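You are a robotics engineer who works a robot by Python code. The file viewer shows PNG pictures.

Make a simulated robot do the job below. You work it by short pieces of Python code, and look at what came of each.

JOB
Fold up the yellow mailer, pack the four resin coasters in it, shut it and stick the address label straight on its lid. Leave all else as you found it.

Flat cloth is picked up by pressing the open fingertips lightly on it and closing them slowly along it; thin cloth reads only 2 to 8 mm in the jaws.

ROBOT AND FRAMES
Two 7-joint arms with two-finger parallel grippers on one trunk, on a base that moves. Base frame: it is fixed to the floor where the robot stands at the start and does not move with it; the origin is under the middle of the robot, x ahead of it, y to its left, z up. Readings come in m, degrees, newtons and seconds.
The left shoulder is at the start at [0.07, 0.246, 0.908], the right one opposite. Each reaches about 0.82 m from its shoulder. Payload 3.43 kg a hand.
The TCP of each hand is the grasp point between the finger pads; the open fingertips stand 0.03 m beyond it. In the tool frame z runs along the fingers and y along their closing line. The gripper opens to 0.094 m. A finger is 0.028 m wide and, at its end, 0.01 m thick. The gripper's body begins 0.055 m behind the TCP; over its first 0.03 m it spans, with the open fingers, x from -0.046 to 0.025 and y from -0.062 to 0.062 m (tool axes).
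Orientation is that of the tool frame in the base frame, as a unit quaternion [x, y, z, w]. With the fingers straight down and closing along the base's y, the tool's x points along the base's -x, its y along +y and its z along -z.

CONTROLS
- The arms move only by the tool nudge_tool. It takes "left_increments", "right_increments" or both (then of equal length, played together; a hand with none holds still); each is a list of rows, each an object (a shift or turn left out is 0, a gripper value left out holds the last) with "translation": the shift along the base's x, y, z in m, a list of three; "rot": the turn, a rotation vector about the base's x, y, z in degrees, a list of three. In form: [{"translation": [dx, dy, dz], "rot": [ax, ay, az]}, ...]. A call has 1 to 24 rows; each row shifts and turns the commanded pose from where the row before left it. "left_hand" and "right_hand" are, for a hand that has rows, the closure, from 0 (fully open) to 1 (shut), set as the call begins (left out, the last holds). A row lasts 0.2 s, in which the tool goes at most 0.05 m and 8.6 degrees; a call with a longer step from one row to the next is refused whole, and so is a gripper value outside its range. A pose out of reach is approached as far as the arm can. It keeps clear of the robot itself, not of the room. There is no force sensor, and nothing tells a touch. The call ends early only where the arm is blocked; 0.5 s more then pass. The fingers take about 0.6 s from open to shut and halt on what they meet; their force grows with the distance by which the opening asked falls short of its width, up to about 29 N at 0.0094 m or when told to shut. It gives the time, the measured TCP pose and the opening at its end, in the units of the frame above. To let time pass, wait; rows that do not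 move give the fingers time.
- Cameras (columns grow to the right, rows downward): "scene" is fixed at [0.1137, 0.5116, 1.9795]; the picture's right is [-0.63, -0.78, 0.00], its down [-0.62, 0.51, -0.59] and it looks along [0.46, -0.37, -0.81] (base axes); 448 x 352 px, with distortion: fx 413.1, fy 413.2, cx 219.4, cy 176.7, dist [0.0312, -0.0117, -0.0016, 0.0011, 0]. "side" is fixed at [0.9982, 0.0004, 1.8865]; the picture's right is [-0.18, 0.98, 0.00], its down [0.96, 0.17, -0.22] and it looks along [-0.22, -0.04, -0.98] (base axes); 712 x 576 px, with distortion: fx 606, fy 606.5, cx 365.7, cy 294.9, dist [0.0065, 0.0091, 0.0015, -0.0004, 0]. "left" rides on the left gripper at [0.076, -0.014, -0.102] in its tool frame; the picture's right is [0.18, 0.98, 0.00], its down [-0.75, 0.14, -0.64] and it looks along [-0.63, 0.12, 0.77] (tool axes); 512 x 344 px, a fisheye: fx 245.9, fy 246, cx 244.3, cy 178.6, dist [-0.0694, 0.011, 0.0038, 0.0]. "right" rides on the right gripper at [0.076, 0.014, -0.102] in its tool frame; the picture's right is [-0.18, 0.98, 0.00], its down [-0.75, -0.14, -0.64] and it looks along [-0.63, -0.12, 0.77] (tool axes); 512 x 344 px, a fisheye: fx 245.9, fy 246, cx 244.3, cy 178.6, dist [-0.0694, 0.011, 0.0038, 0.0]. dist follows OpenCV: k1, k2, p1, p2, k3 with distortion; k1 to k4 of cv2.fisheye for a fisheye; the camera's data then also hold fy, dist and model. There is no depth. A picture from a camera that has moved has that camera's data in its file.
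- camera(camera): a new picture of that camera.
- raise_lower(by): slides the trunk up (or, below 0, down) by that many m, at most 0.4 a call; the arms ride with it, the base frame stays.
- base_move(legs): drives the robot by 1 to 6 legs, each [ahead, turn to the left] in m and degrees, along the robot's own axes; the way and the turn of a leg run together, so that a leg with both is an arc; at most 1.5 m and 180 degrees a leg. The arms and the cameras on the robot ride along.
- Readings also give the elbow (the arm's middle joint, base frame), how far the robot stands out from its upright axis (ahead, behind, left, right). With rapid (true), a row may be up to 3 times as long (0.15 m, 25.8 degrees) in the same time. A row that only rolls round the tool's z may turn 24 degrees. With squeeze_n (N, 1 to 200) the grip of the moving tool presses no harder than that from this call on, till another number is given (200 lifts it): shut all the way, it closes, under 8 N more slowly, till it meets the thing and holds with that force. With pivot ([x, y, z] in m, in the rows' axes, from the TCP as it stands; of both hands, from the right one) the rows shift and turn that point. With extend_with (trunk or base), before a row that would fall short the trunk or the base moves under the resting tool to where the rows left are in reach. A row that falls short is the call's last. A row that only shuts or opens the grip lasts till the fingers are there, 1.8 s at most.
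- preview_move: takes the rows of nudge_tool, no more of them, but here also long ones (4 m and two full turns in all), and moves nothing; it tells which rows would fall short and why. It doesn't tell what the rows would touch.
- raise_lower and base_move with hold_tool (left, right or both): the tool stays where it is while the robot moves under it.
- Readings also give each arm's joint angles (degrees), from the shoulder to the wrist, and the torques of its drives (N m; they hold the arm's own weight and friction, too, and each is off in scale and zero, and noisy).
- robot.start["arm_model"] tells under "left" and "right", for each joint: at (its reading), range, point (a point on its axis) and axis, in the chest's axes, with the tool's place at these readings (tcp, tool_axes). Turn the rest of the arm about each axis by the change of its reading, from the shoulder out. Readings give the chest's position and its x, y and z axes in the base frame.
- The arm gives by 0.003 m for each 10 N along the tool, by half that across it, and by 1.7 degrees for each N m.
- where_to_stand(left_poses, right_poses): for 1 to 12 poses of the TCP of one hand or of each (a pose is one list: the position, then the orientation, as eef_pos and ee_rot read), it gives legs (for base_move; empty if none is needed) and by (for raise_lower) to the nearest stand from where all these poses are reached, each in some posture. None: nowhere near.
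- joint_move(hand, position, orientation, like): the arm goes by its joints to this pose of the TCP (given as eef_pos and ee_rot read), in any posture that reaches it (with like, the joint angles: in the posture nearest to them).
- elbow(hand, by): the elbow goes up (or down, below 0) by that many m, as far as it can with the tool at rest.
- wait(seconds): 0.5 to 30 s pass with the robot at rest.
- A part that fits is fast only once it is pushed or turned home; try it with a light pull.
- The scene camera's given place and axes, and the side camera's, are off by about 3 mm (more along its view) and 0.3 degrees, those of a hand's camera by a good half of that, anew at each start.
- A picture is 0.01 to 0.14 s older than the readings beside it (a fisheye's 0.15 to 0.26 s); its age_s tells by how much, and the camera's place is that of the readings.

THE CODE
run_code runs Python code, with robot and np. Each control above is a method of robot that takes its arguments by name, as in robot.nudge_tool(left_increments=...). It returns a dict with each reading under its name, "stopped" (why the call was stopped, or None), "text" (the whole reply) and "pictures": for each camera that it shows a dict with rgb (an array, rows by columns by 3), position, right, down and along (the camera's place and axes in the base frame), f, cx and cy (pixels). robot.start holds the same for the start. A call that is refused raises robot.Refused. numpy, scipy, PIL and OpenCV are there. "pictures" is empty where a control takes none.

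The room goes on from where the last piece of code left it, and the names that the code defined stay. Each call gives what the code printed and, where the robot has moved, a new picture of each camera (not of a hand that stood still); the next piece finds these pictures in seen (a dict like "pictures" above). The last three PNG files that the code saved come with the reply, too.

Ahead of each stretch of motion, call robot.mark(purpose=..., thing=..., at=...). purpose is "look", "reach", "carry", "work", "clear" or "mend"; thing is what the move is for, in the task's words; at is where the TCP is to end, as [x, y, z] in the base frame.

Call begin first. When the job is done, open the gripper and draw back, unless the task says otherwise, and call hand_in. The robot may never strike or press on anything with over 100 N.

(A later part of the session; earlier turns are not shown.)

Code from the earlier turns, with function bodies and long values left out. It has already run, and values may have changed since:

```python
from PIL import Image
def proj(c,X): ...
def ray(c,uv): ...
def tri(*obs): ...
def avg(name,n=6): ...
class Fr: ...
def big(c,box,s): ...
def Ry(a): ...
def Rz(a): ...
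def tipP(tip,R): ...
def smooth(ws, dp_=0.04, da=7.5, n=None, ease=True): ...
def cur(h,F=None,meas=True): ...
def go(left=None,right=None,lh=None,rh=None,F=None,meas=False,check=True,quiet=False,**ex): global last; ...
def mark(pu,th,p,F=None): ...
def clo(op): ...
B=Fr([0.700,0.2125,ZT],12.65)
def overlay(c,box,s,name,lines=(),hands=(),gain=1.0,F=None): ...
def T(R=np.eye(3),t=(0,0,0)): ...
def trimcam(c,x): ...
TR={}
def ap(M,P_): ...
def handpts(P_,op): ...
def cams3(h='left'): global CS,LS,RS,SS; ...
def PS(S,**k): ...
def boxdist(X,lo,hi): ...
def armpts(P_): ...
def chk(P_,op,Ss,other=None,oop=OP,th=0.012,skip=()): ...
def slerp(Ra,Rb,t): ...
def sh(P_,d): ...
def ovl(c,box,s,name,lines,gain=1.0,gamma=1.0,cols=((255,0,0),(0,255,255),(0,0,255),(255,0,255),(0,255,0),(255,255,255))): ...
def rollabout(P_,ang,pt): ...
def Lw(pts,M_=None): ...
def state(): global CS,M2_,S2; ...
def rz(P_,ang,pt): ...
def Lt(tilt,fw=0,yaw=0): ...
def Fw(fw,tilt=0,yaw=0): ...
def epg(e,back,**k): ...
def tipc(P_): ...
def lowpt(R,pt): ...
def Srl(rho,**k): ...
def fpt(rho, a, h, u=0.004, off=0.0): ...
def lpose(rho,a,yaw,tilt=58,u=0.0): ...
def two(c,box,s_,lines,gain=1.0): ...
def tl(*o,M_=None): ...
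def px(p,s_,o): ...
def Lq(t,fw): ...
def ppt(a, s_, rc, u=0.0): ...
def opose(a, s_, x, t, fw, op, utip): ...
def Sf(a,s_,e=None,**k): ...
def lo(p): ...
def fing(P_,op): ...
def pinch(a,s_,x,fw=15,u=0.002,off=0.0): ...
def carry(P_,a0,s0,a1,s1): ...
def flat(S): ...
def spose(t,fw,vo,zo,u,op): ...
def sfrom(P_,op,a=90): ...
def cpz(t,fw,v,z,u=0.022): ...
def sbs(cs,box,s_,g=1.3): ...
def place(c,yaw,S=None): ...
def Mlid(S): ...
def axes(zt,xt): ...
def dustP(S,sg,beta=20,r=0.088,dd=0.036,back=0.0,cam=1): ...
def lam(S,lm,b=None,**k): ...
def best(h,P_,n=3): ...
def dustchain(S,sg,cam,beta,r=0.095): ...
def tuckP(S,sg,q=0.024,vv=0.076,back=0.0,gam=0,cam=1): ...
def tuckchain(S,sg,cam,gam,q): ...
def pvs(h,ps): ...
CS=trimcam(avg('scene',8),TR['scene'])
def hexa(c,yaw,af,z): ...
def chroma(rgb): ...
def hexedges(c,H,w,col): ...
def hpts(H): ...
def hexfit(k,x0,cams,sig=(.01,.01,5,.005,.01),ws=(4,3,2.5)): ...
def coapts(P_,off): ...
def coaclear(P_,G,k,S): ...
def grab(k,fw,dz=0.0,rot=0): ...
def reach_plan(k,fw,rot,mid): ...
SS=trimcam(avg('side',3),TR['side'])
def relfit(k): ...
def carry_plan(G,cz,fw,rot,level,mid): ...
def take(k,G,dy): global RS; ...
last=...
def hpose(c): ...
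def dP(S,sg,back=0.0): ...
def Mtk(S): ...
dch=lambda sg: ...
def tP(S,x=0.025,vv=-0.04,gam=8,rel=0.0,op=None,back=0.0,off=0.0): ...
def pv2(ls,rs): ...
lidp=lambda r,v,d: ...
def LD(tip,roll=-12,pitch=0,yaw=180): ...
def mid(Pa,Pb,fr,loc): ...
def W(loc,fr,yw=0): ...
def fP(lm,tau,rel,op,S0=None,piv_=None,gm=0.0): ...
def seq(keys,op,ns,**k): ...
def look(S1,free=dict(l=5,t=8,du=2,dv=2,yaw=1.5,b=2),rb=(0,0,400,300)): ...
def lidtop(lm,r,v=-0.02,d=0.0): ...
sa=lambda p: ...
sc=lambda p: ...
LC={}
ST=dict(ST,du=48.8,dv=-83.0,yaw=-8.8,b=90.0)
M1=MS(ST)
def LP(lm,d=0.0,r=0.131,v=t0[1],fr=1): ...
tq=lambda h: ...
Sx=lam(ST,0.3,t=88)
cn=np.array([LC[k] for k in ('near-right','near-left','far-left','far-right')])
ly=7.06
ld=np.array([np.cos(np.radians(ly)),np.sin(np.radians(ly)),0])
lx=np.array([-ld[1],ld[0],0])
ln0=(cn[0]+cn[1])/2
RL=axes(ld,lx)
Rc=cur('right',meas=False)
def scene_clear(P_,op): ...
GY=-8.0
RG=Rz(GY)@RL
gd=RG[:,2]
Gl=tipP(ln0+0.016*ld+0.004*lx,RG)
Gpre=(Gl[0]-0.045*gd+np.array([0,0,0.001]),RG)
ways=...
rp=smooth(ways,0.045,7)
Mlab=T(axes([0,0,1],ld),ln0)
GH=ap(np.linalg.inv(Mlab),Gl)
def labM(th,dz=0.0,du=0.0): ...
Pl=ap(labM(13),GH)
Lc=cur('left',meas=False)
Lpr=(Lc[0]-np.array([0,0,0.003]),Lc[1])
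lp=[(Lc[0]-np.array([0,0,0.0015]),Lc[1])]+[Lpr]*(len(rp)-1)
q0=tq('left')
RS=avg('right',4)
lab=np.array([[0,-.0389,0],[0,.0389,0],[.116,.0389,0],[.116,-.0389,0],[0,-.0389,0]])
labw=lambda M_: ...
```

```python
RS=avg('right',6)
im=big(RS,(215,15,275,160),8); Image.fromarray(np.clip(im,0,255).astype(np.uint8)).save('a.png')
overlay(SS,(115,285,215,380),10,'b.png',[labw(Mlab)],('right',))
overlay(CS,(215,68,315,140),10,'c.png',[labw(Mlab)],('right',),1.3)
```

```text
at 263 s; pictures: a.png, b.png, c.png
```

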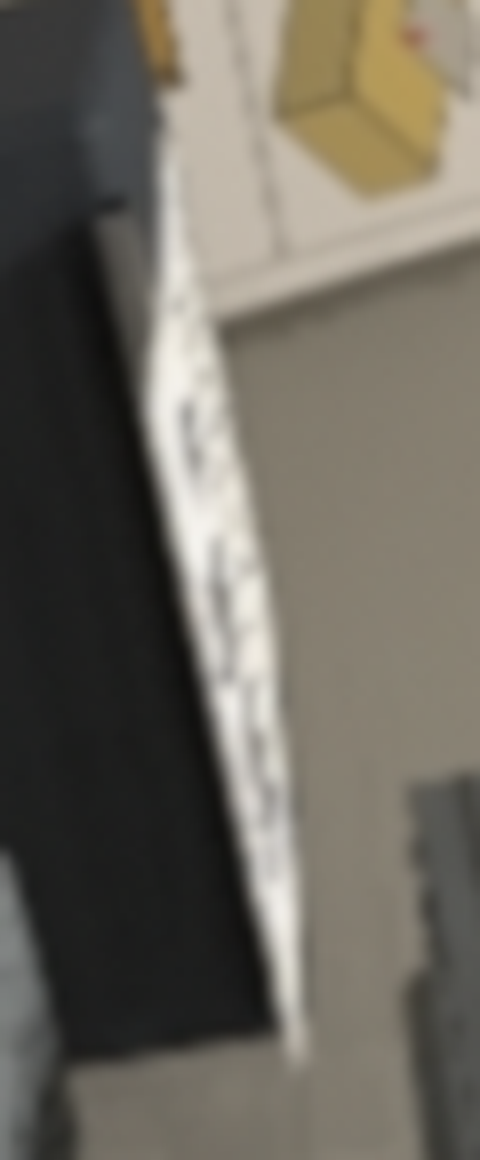

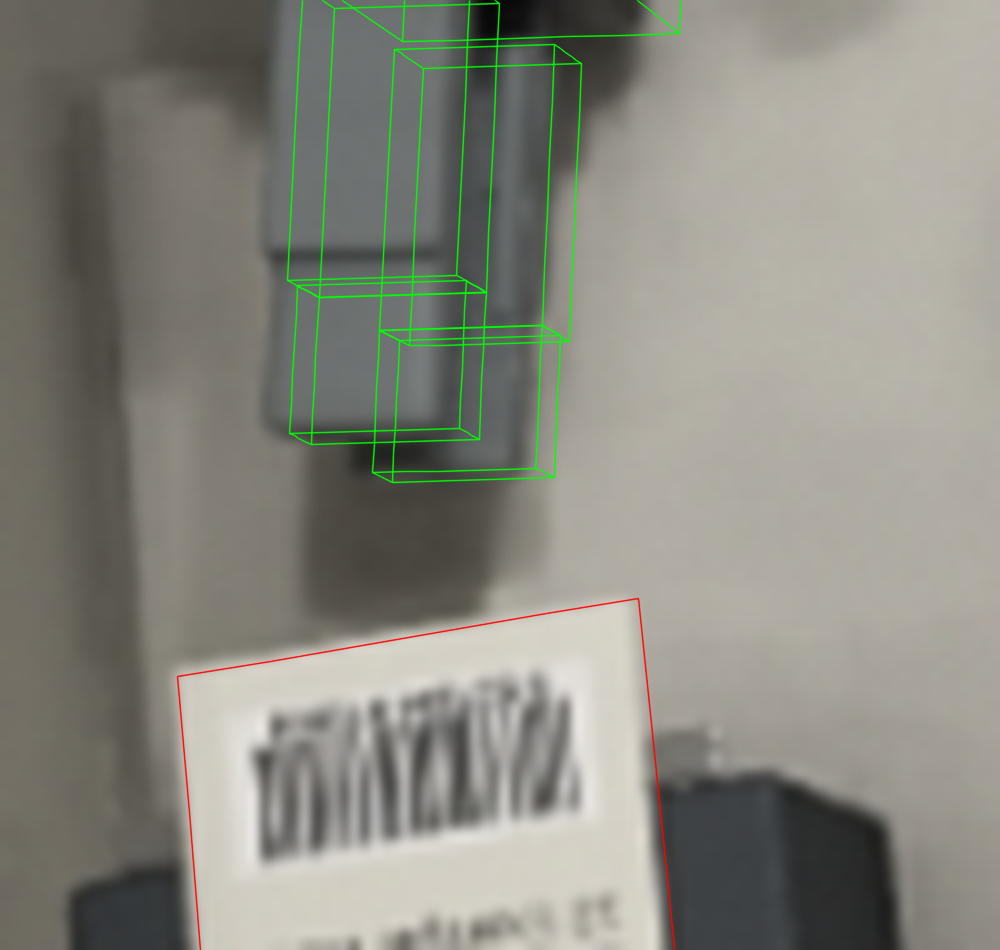

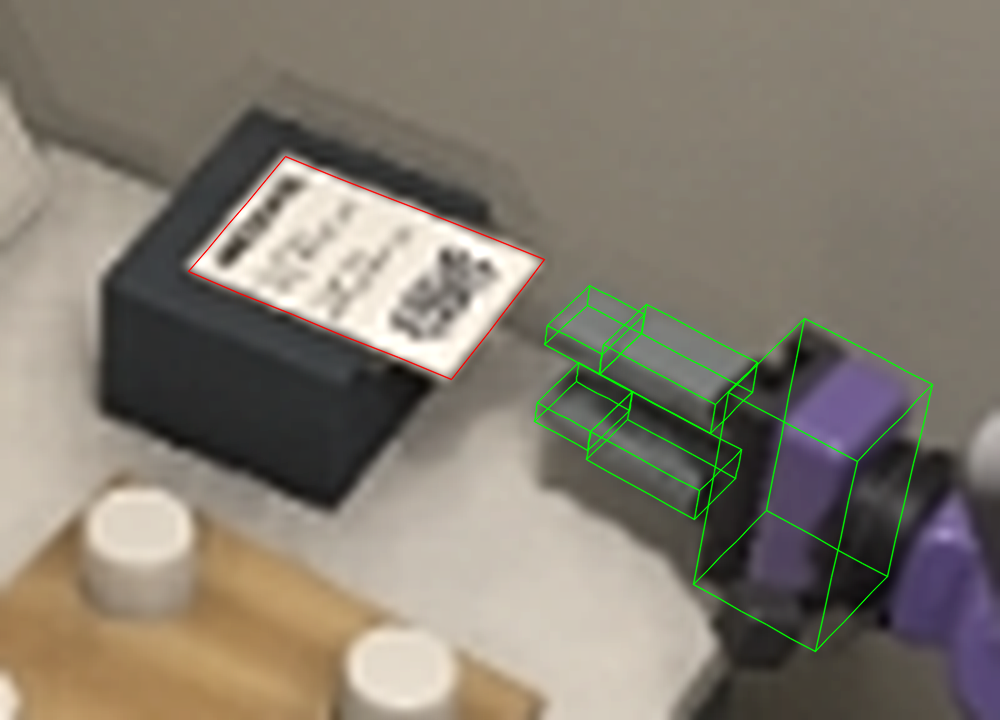

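```python
from scipy.optimize import least_squares
ra=lambda p:px(p,8,(215,15))
obs=np.array([ra((299,1072)),ra((141,405)),ra((165,118)),ra((278,640))])
wts=np.array([[1,.5],[1,.4],[1,.4],[1,.15]])
def labP(x): return T(Rz(ly+x[3])@Ry(x[4]),ln0+x[:3]/1000)
def res(x): return np.r_[((proj(RS,B.w(labw(labP(x))[:4]))-obs)*wts).ravel(),x[3]/1.0,x[4]/1.0,x[:3]/8]
r_=least_squares(res,np.zeros(5)); print(r_.x.round(2),r_.fun.round(1))
Mh=labP(r_.x); Ph=hpose(RS); print('hand by cam',Ph[0].round(4),'reading',cur('right')[0].round(4),'cmd',cur('right',meas=False)[0].round(4))
print('label corners in tool frame\n',((labw(Mh)[:4]-Ph[0])@Ph[1]*1000).round(1))
# printer's bottom corners & top as a check on height
ovl(RS,(130,0,370,220),4,'a.png',[labw(Mh)],1.0)
# the fingertips' own mid-plane in this picture
for op in (0.0298,):
    for sg in(1,-1):
        for xx in (0.014,-0.014): print(sg,xx,proj(RS,B.w(Ph[0]+Ph[1]@np.array([xx,sg*op/2,0.03]))).round(1))
Image.fromarray(np.clip(big(RS,(185,100,305,170),10),0,255).astype(np.uint8)).save('b.png')
```

```text
[ 4.96  4.39  1.69 -0.09 -0.72] [-0.   0.6  0.3 -0.3  0.5  0.1 -1.  -1.  -0.1 -0.7  0.6  0.5  0.2]
hand by cam [ 0.029  -0.6196  0.0749] reading [ 0.0274 -0.6191  0.0743] cmd [ 0.0284 -0.6148  0.074 ]
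label corners in tool frame
 [[-35.4  -0.2  69.3]
 [ 41.7  -0.2  58.6]
 [ 57.7   1.2 173.5]
 [-19.4   1.2 184.2]]
1 0.014 [[264.8 114.2]]
1 -0.014 [[270.8 152.4]]
-1 0.014 [[216.  122.4]]
-1 -0.014 [[226.3 159.2]]
at 263 s; pictures: a.png, b.png
```

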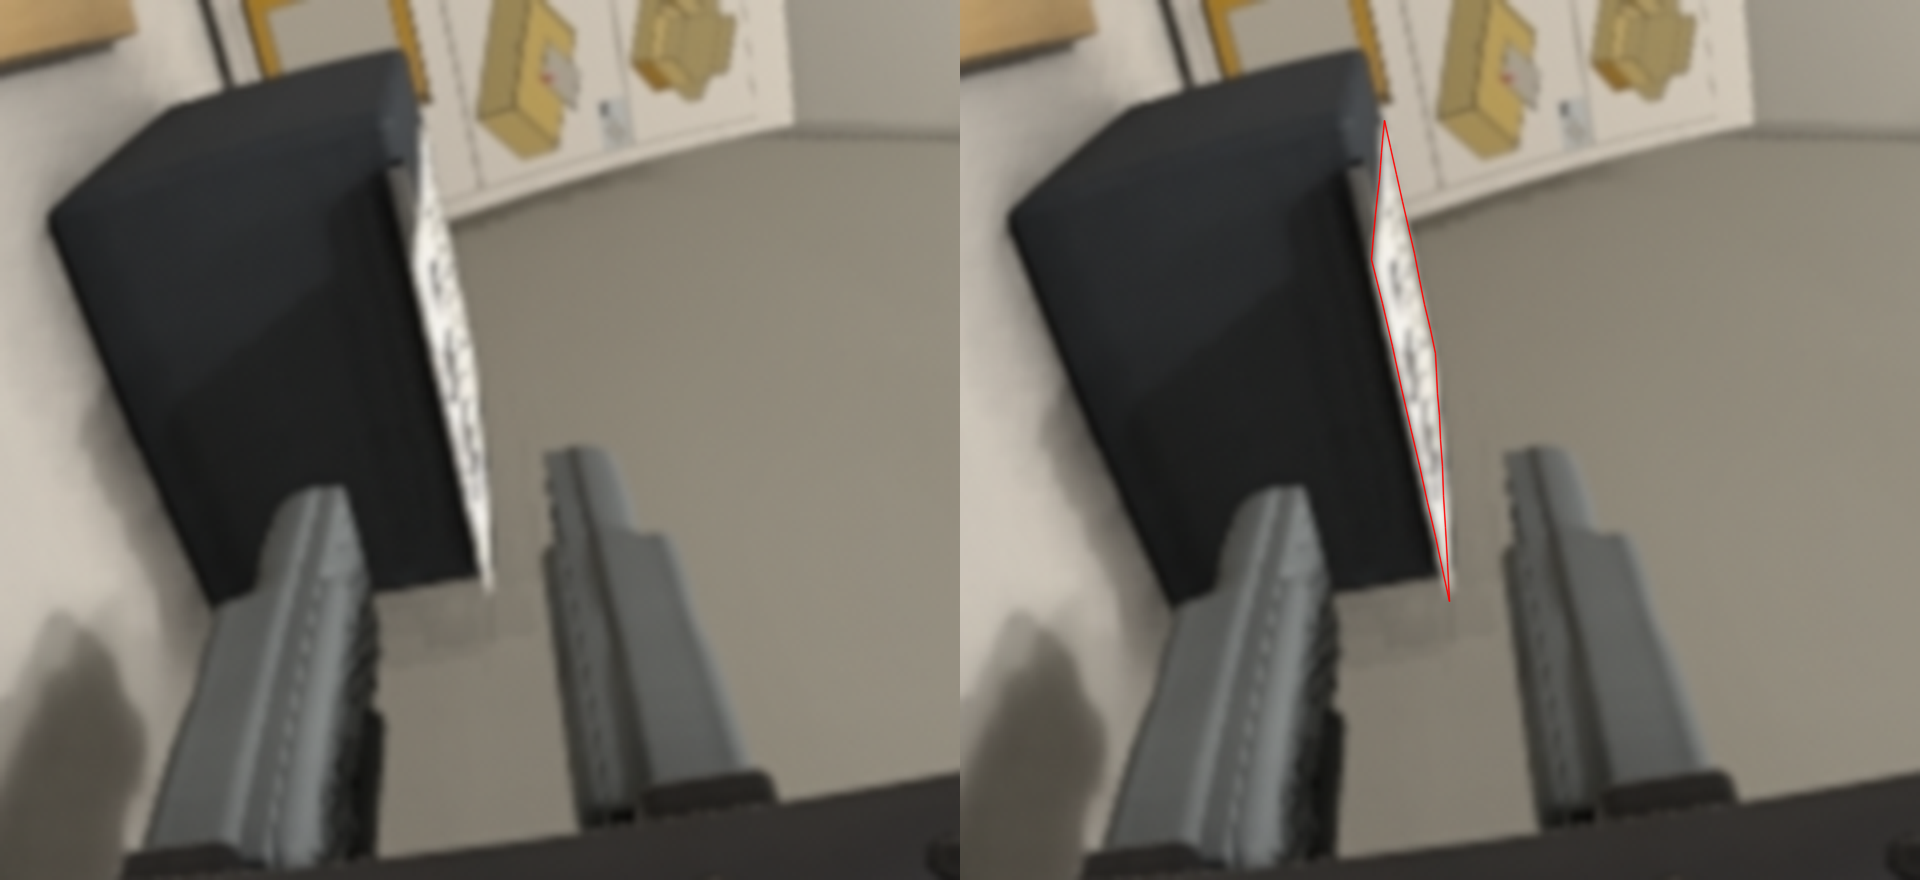

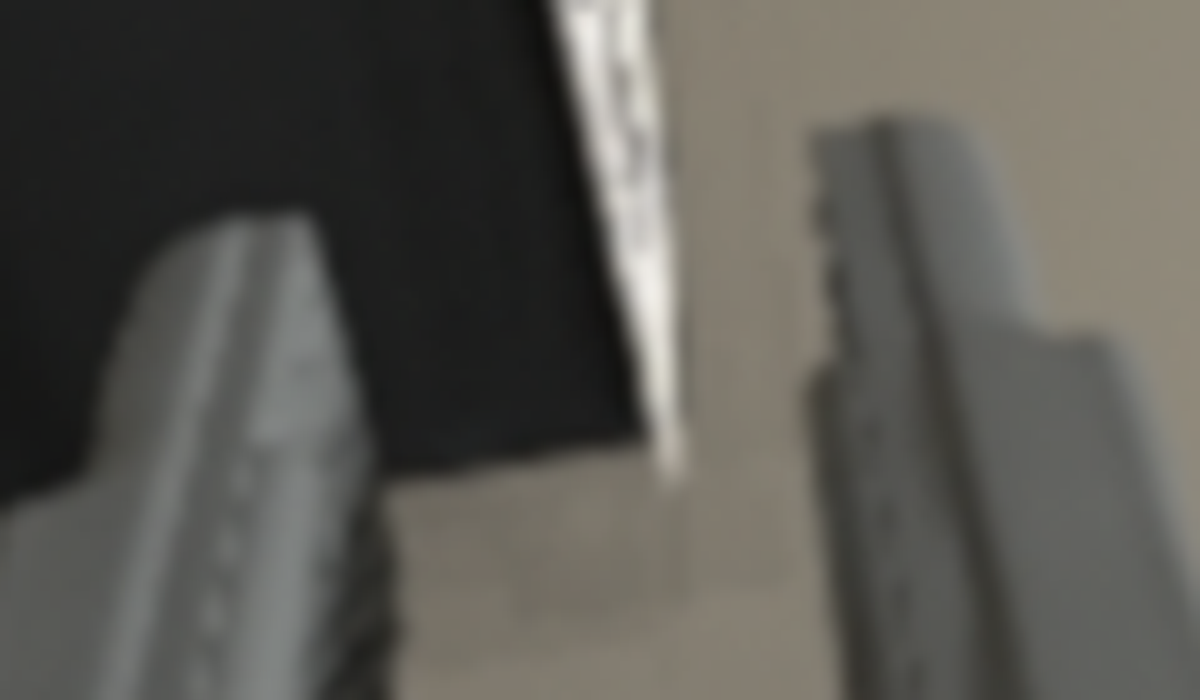

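```python
Rc=cur('right',meas=False); Lc=cur('left',meas=False)
dG=Rc[1]@np.array([0.002,0.0,0.0505]); Gl=(Rc[0]+dG,Rc[1])
rr=[(Rc[0]+dG*a,Rc[1]) for a in (0.3,0.65,0.9,1.0)]
lp=[(Lc[0]+np.array([0,0,a]),Lc[1]) for a in (0.003,0.007,0.011,0.014)]
mark('reach','address label',Gl[0])
go(left=lp,right=rr)
cams3(); RS=avg('right',4)
Image.fromarray(np.clip(big(RS,(170,30,330,200),5),0,255).astype(np.uint8)).save('a.png')
overlay(SS,(115,305,215,400),8,'b.png',[labw(Mlab)],())
Pn=PS(lam(ST,0.0,t=88)); ln=[np.vstack([Pn[k],Pn[k][:1]]) for k in ('lid','front')]
ovl(CS,(140,160,240,240),8,'c.png',ln,1.3)
```

```text
t 264.0 stopped None
left box [ 0.0018 -0.1075  0.1194] z [ 0. -0. -1.] x [ 0.98 -0.2   0.  ] open 0.0705 [118.3, 7.6, 48.2, 89.0, 105.8, 67.8, 39.8]
right box [ 0.0764 -0.6162  0.0736] z [ 1.   -0.02  0.  ] x [0.02 1.   0.  ] open 0.0298 [60.5, 64.6, 81.9, 69.8, -104.6, 42.9, 81.5]
base [0.2269, 0.0562, 3.6] chest z 1.1533
 err left [-0.1  0.1 -0.8] [-0.1 -0.1 -0.3]
 err right [-2.5 -2.6 -0.4] [ 0.   0.  -0.1]
at 264 s; pictures: scene, right, left, side, a.png, b.png, c.png
```

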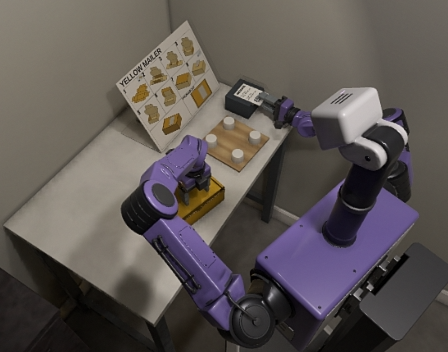

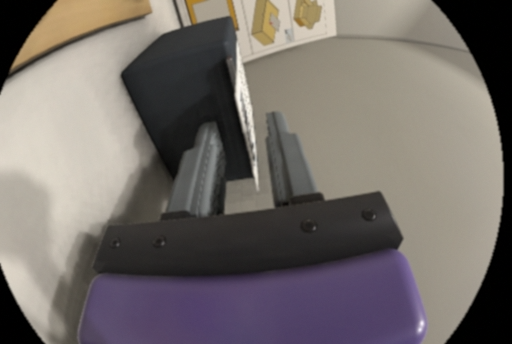

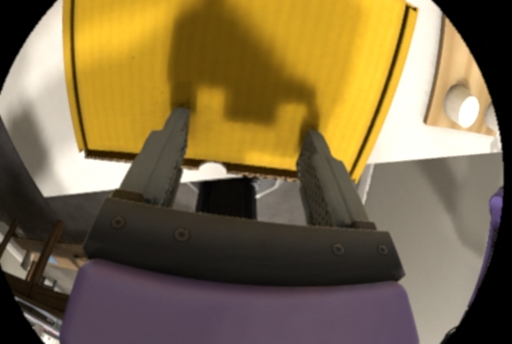

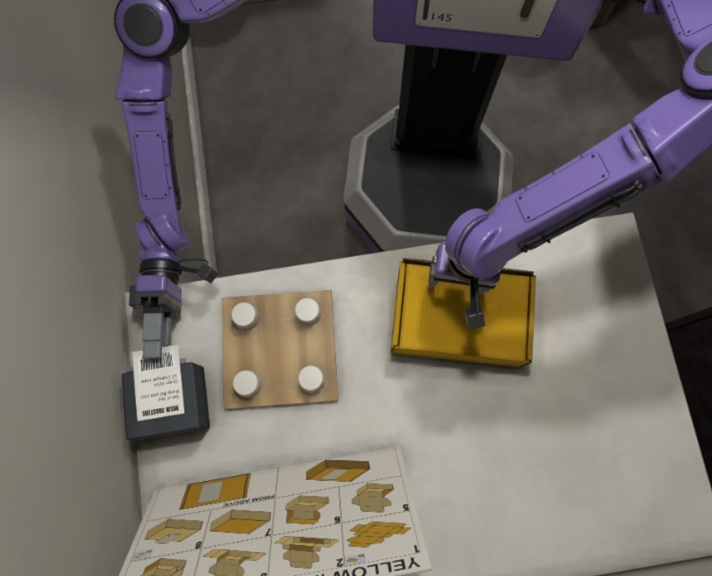

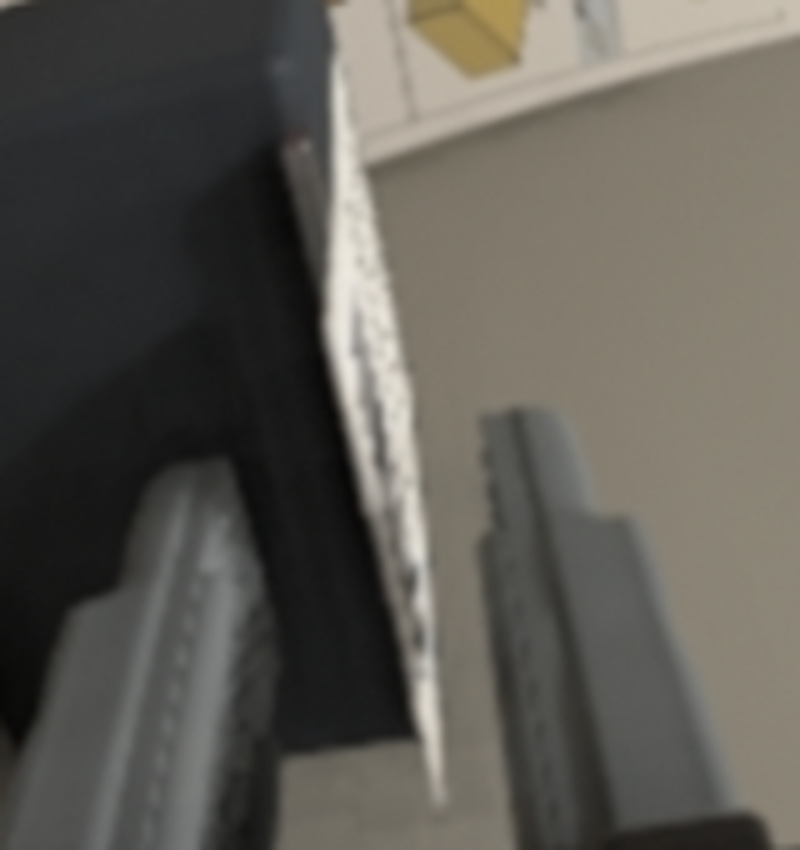

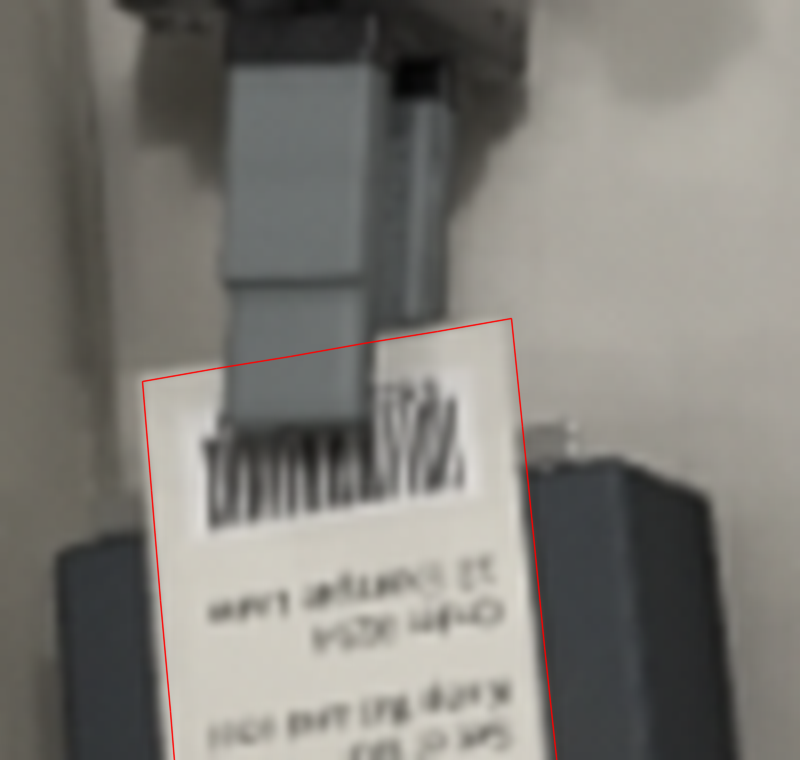

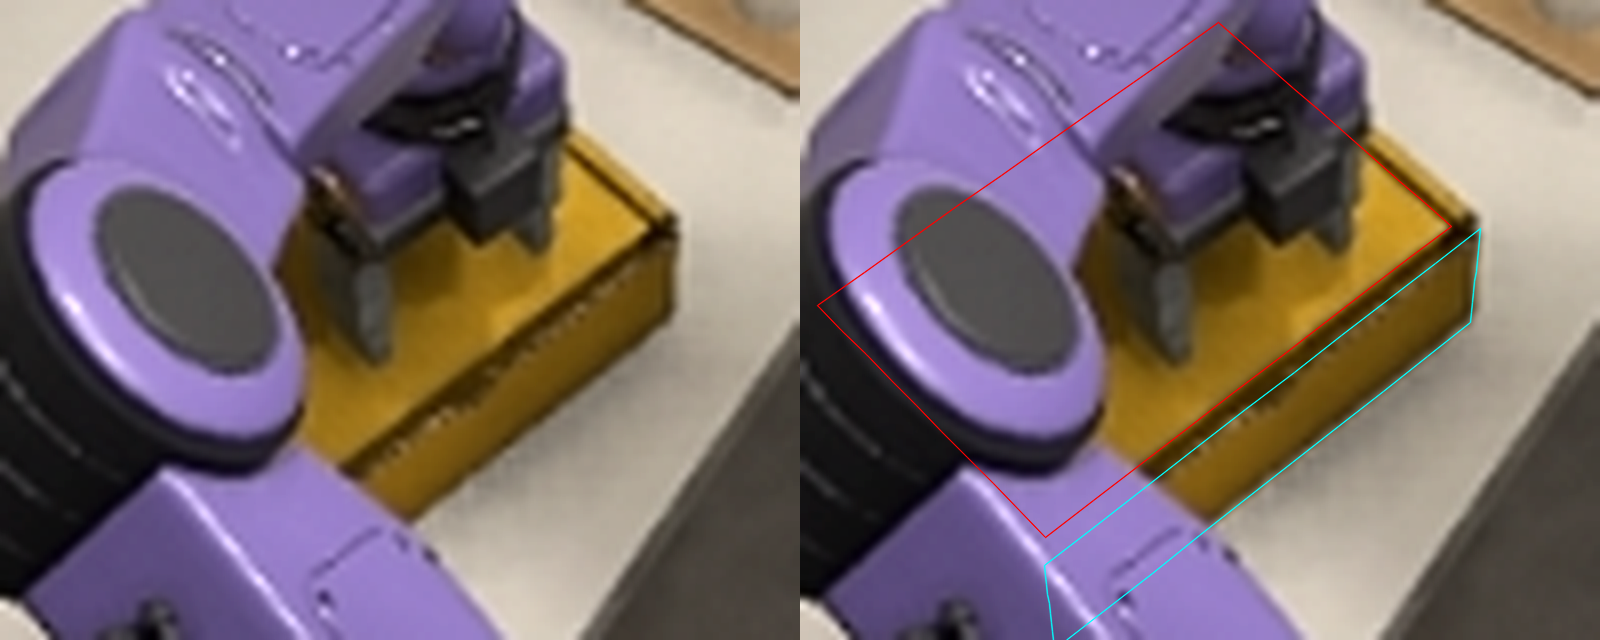

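```python
Gl=(Gl[0]+np.array([0,0,0.001]),Gl[1])
go(right=[Gl,Gl,Gl],rh=1,squeeze_n=200)
cams3(); RS=avg('right',4)
Image.fromarray(np.clip(big(RS,(170,10,330,200),5),0,255).astype(np.uint8)).save('a.png')
overlay(SS,(115,305,215,445),7,'b.png',[labw(Mlab)],())
```

```text
t 264.6 stopped None
left box [ 0.0017 -0.1073  0.1195] z [ 0. -0. -1.] x [ 0.98 -0.2   0.  ] open 0.0705 [118.3, 7.6, 48.2, 89.0, 105.8, 67.8, 39.8]
right box [ 0.0774 -0.6156  0.0758] z [ 1.   -0.02  0.  ] x [0.02 1.   0.  ] open 0.0005 [60.6, 64.7, 82.0, 69.9, -104.6, 42.8, 81.5]
base [0.2269, 0.0562, 3.6] chest z 1.1533
 err right [-1.6 -2.   0.8] [ 0.   0.  -0.1]
at 265 s; pictures: scene, right, side, a.png, b.png
```

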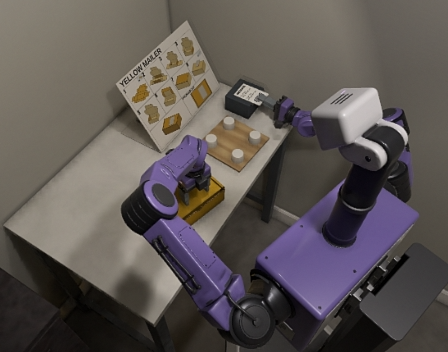

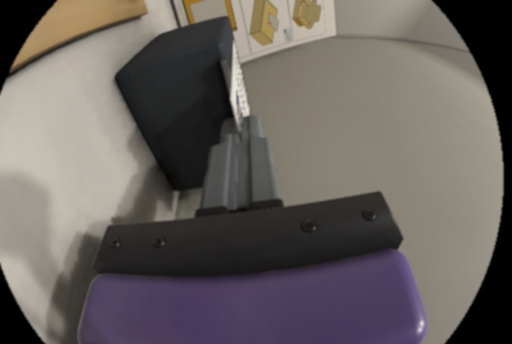

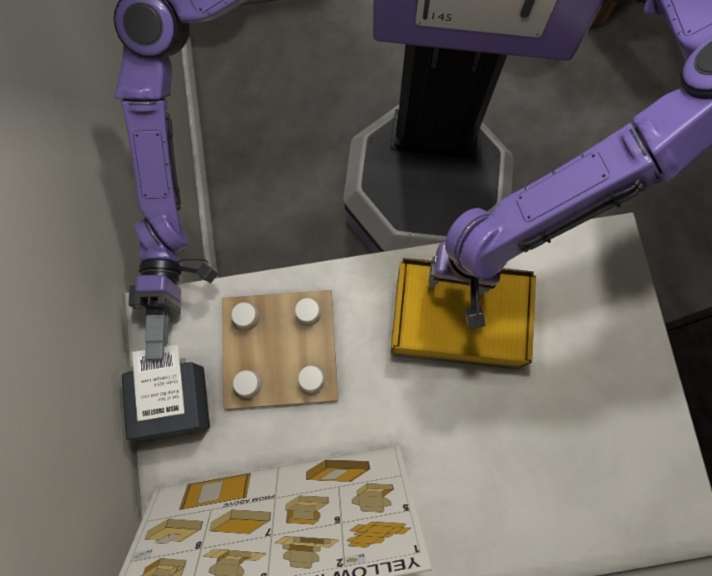

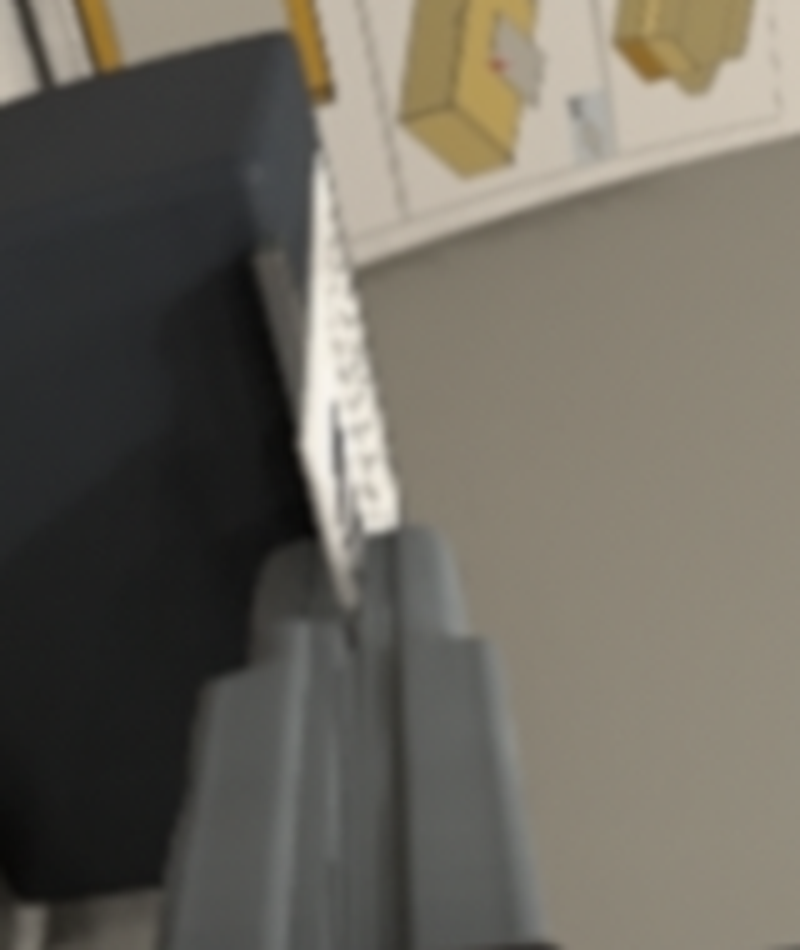

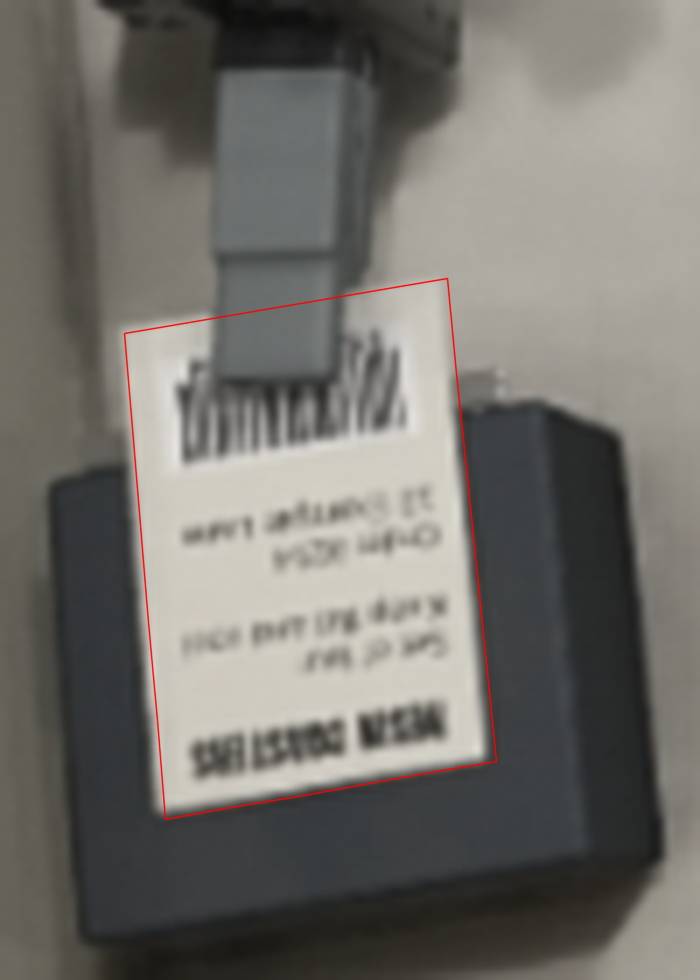

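```python
Rc=cur('right',meas=False); Lc=cur('left',meas=False)
# label in the hand: from the fixed cameras' measure and the hand's true place
LW=LD((0.07,0.165,0.125),roll=0); LW=(LW[0],Lc[1])
lp=smooth([Lc,(ap(M1,(np.array([-0.01,0.05,0.145]),np.eye(3)))[0],Lc[1]),LW],0.045,7,n=6)
rr=[(Rc[0]+np.array(d),Rc[1]) for d in ([-0.002,0,0.004],[-0.006,0,0.011],[-0.012,0.002,0.020],[-0.02,0.007,0.030],[-0.028,0.016,0.040],[-0.033,0.028,0.047])]
print(pv2(lp,rr))
mark('carry','address label',ap(labM(13),GH)[0])
go(left=lp,right=rr,lh=clo(0.04))
cams3(); RS=avg('right',4)
Image.fromarray(np.clip(big(RS,(170,10,330,200),5),0,255).astype(np.uint8)).save('a.png')
overlay(SS,(115,280,235,445),6,'b.png',[labw(Mlab)],())
overlay(CS,(215,58,315,140),10,'c.png',[labw(Mlab)],(),1.3)
```

```text
every row is in reach
t 266.4 stopped None
left box [0.1436 0.0602 0.1554] z [ 0. -0. -1.] x [ 0.98 -0.2   0.  ] open 0.0406 [116.9, 22.6, 40.9, 70.2, 106.6, 79.6, 3.6]
right box [ 0.044  -0.588   0.1214] z [ 1.   -0.02  0.  ] x [0.02 1.   0.  ] open 0.0005 [63.1, 76.4, 83.3, 89.7, -93.0, 38.8, 68.3]
base [0.2269, 0.0562, 3.6] chest z 1.1528
 err left [1.2 2.3 0.4] [-0.1 -0.1 -0.3]
 err right [-2.  -2.4 -0.6] [ 0.   0.  -0.1]
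at 266 s; pictures: scene, right, left, side, a.png, b.png, c.png
```

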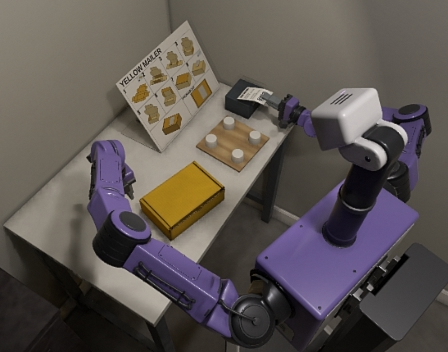

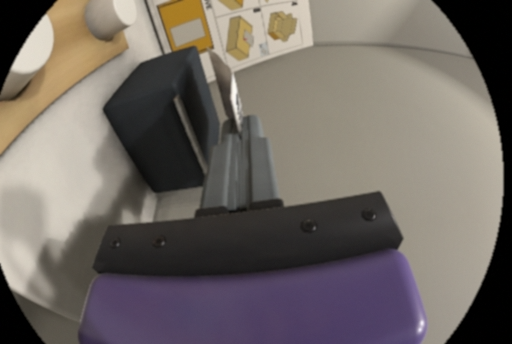

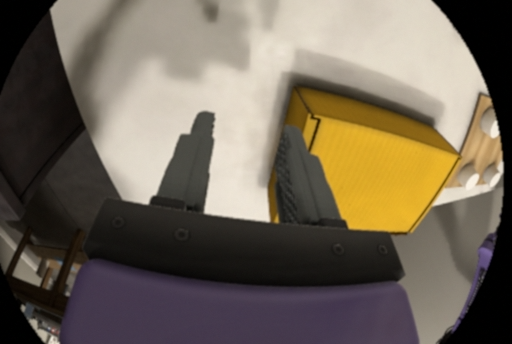

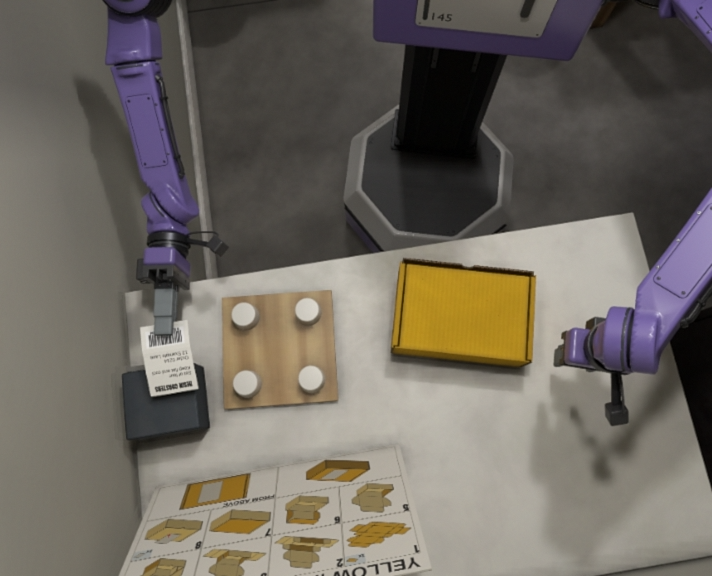

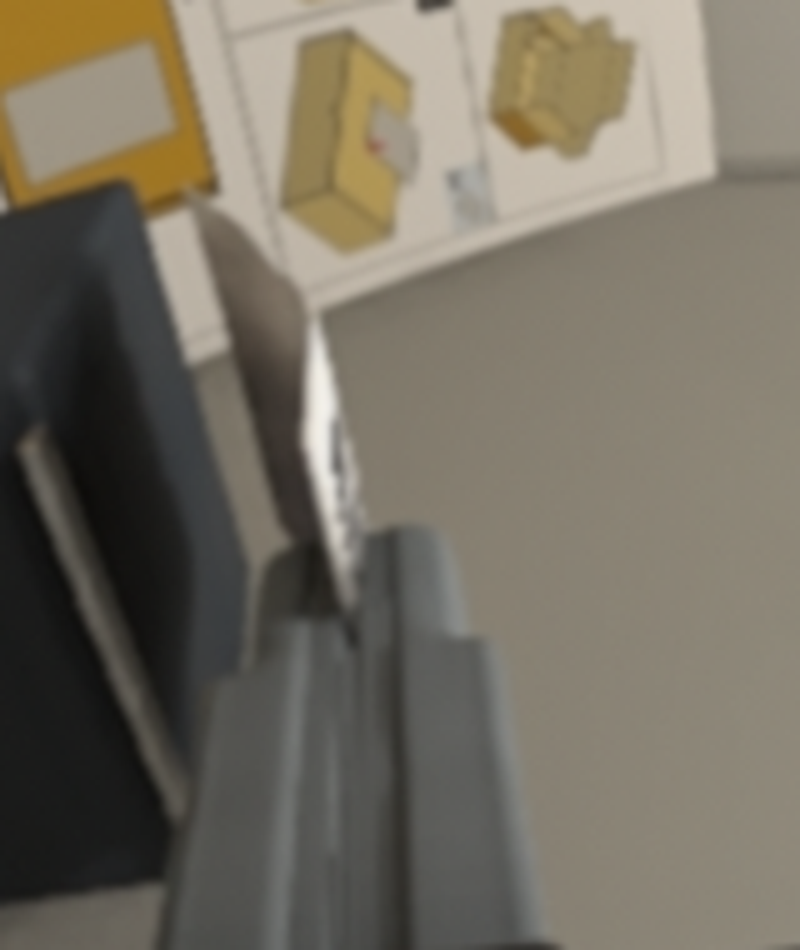

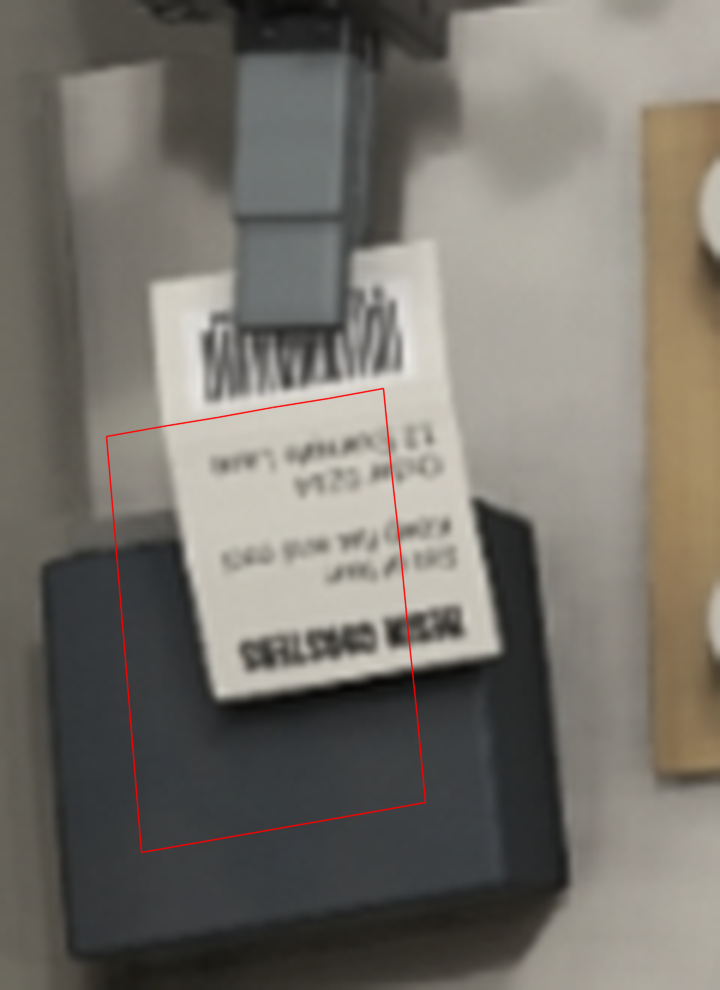

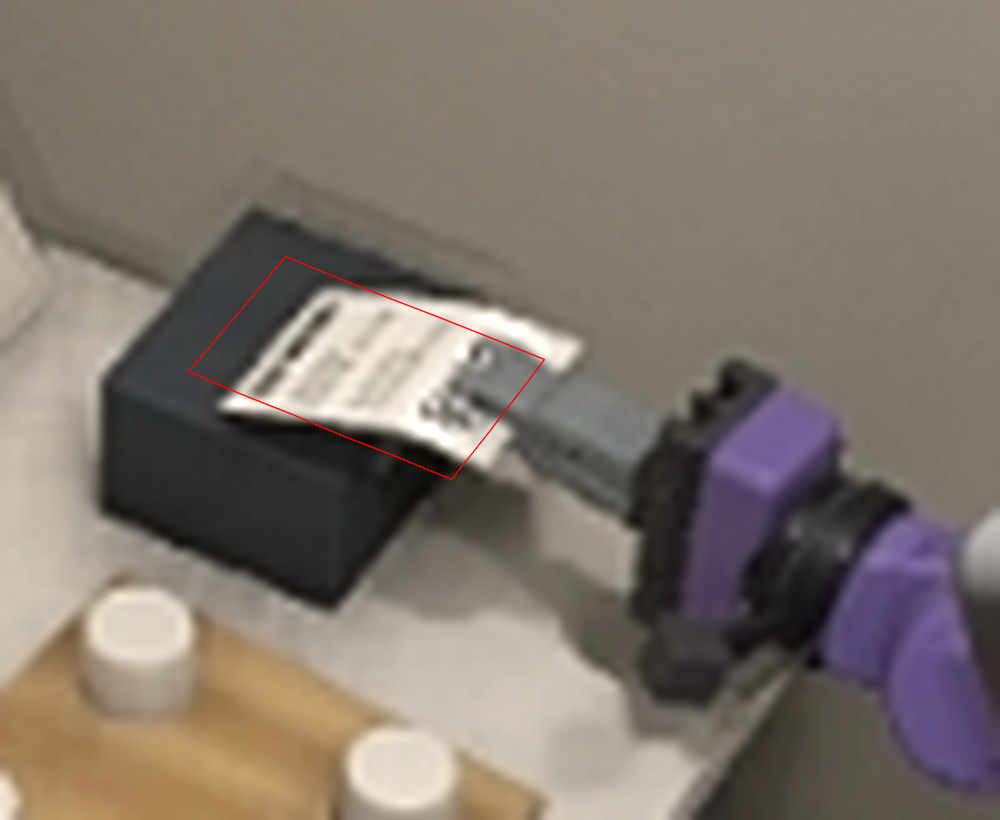

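```python
SS=trimcam(avg('side',6),TR['side']); CS=trimcam(avg('scene',6),TR['scene'])
sa=lambda p:px(p,6,(115,280)); sc=lambda p:px(p,10,(215,58))
Ph=cur('right')
LD_={}
for k,(a,b) in {'nr':((149,283),(582,343)),'nl':((436,238),(488,470)),'fl':((503,655),(218,407)),'fr':((215,703),(322,290))}.items():
    X,e=tri((SS,sa(a)),(CS,sc(b))); LD_[k]=B.l(X); print(k,B.l(X).round(4),((B.l(X)-Ph[0])@Ph[1]*1000).round(1),e)
for k,p in {'fl':(190,190),'nl':(301,441),'bend':(312,312),'bend2':(282,275)}.items():
    d=ray(RS,px(p,5,(170,10)))@B.R; Pc=hpose(RS); dt=d@Pc[1]; ct=np.array([0.076,0.014,-0.102])
    # left edge of the label: a line in the tool's x-z plane
    a0=np.array([0.0405,0.0075]); e_=np.array([np.sin(np.radians(8)),np.cos(np.radians(8))])
    s_=np.linalg.solve(np.c_[dt[[0,2]],-e_],a0-ct[[0,2]]); print(k,((ct+s_[0]*dt)*1000).round(1),'along',(s_[1]*1000).round(1))
Image.fromarray(np.clip(big(SS,(380,245,550,380),8)*1.2,0,255).astype(np.uint8)).save('a.png')
Image.fromarray(np.clip(big(CS,(130,150,240,250),10)*1.3,0,255).astype(np.uint8)).save('b.png')
Image.fromarray(np.clip(big(RS,(140,0,320,90),8)*1.2,0,255).astype(np.uint8)).save('c.png')
```

```text
nr [ 0.0599 -0.6311  0.1211] [-42.8  -0.3  16.7] [array([0.7, 0.5]), array([ 0.4, -0.2])]
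nl [ 0.0506 -0.5551  0.1187] [33.  -2.7  5.9] [array([0.5, 0.3]), array([ 0.2, -0.1])]
fl [ 0.1622 -0.541   0.0962] [ 49.1 -25.2 117.3] [array([0.6, 0.5]), array([ 0.3, -0.1])]
fr [ 0.1707 -0.6193  0.0947] [-29.  -26.7 127.3] [array([0.4, 0.3]), array([ 0.2, -0.1])]
fl [ 52.5 -19.7  92.6] along 85.9
nl [39.2  0.7 -1.4] along -9.0
bend [43.4  1.1 28.3] along 21.0
bend2 [45.4 -2.7 42.2] along 35.1
at 266 s; pictures: a.png, b.png, c.png
```

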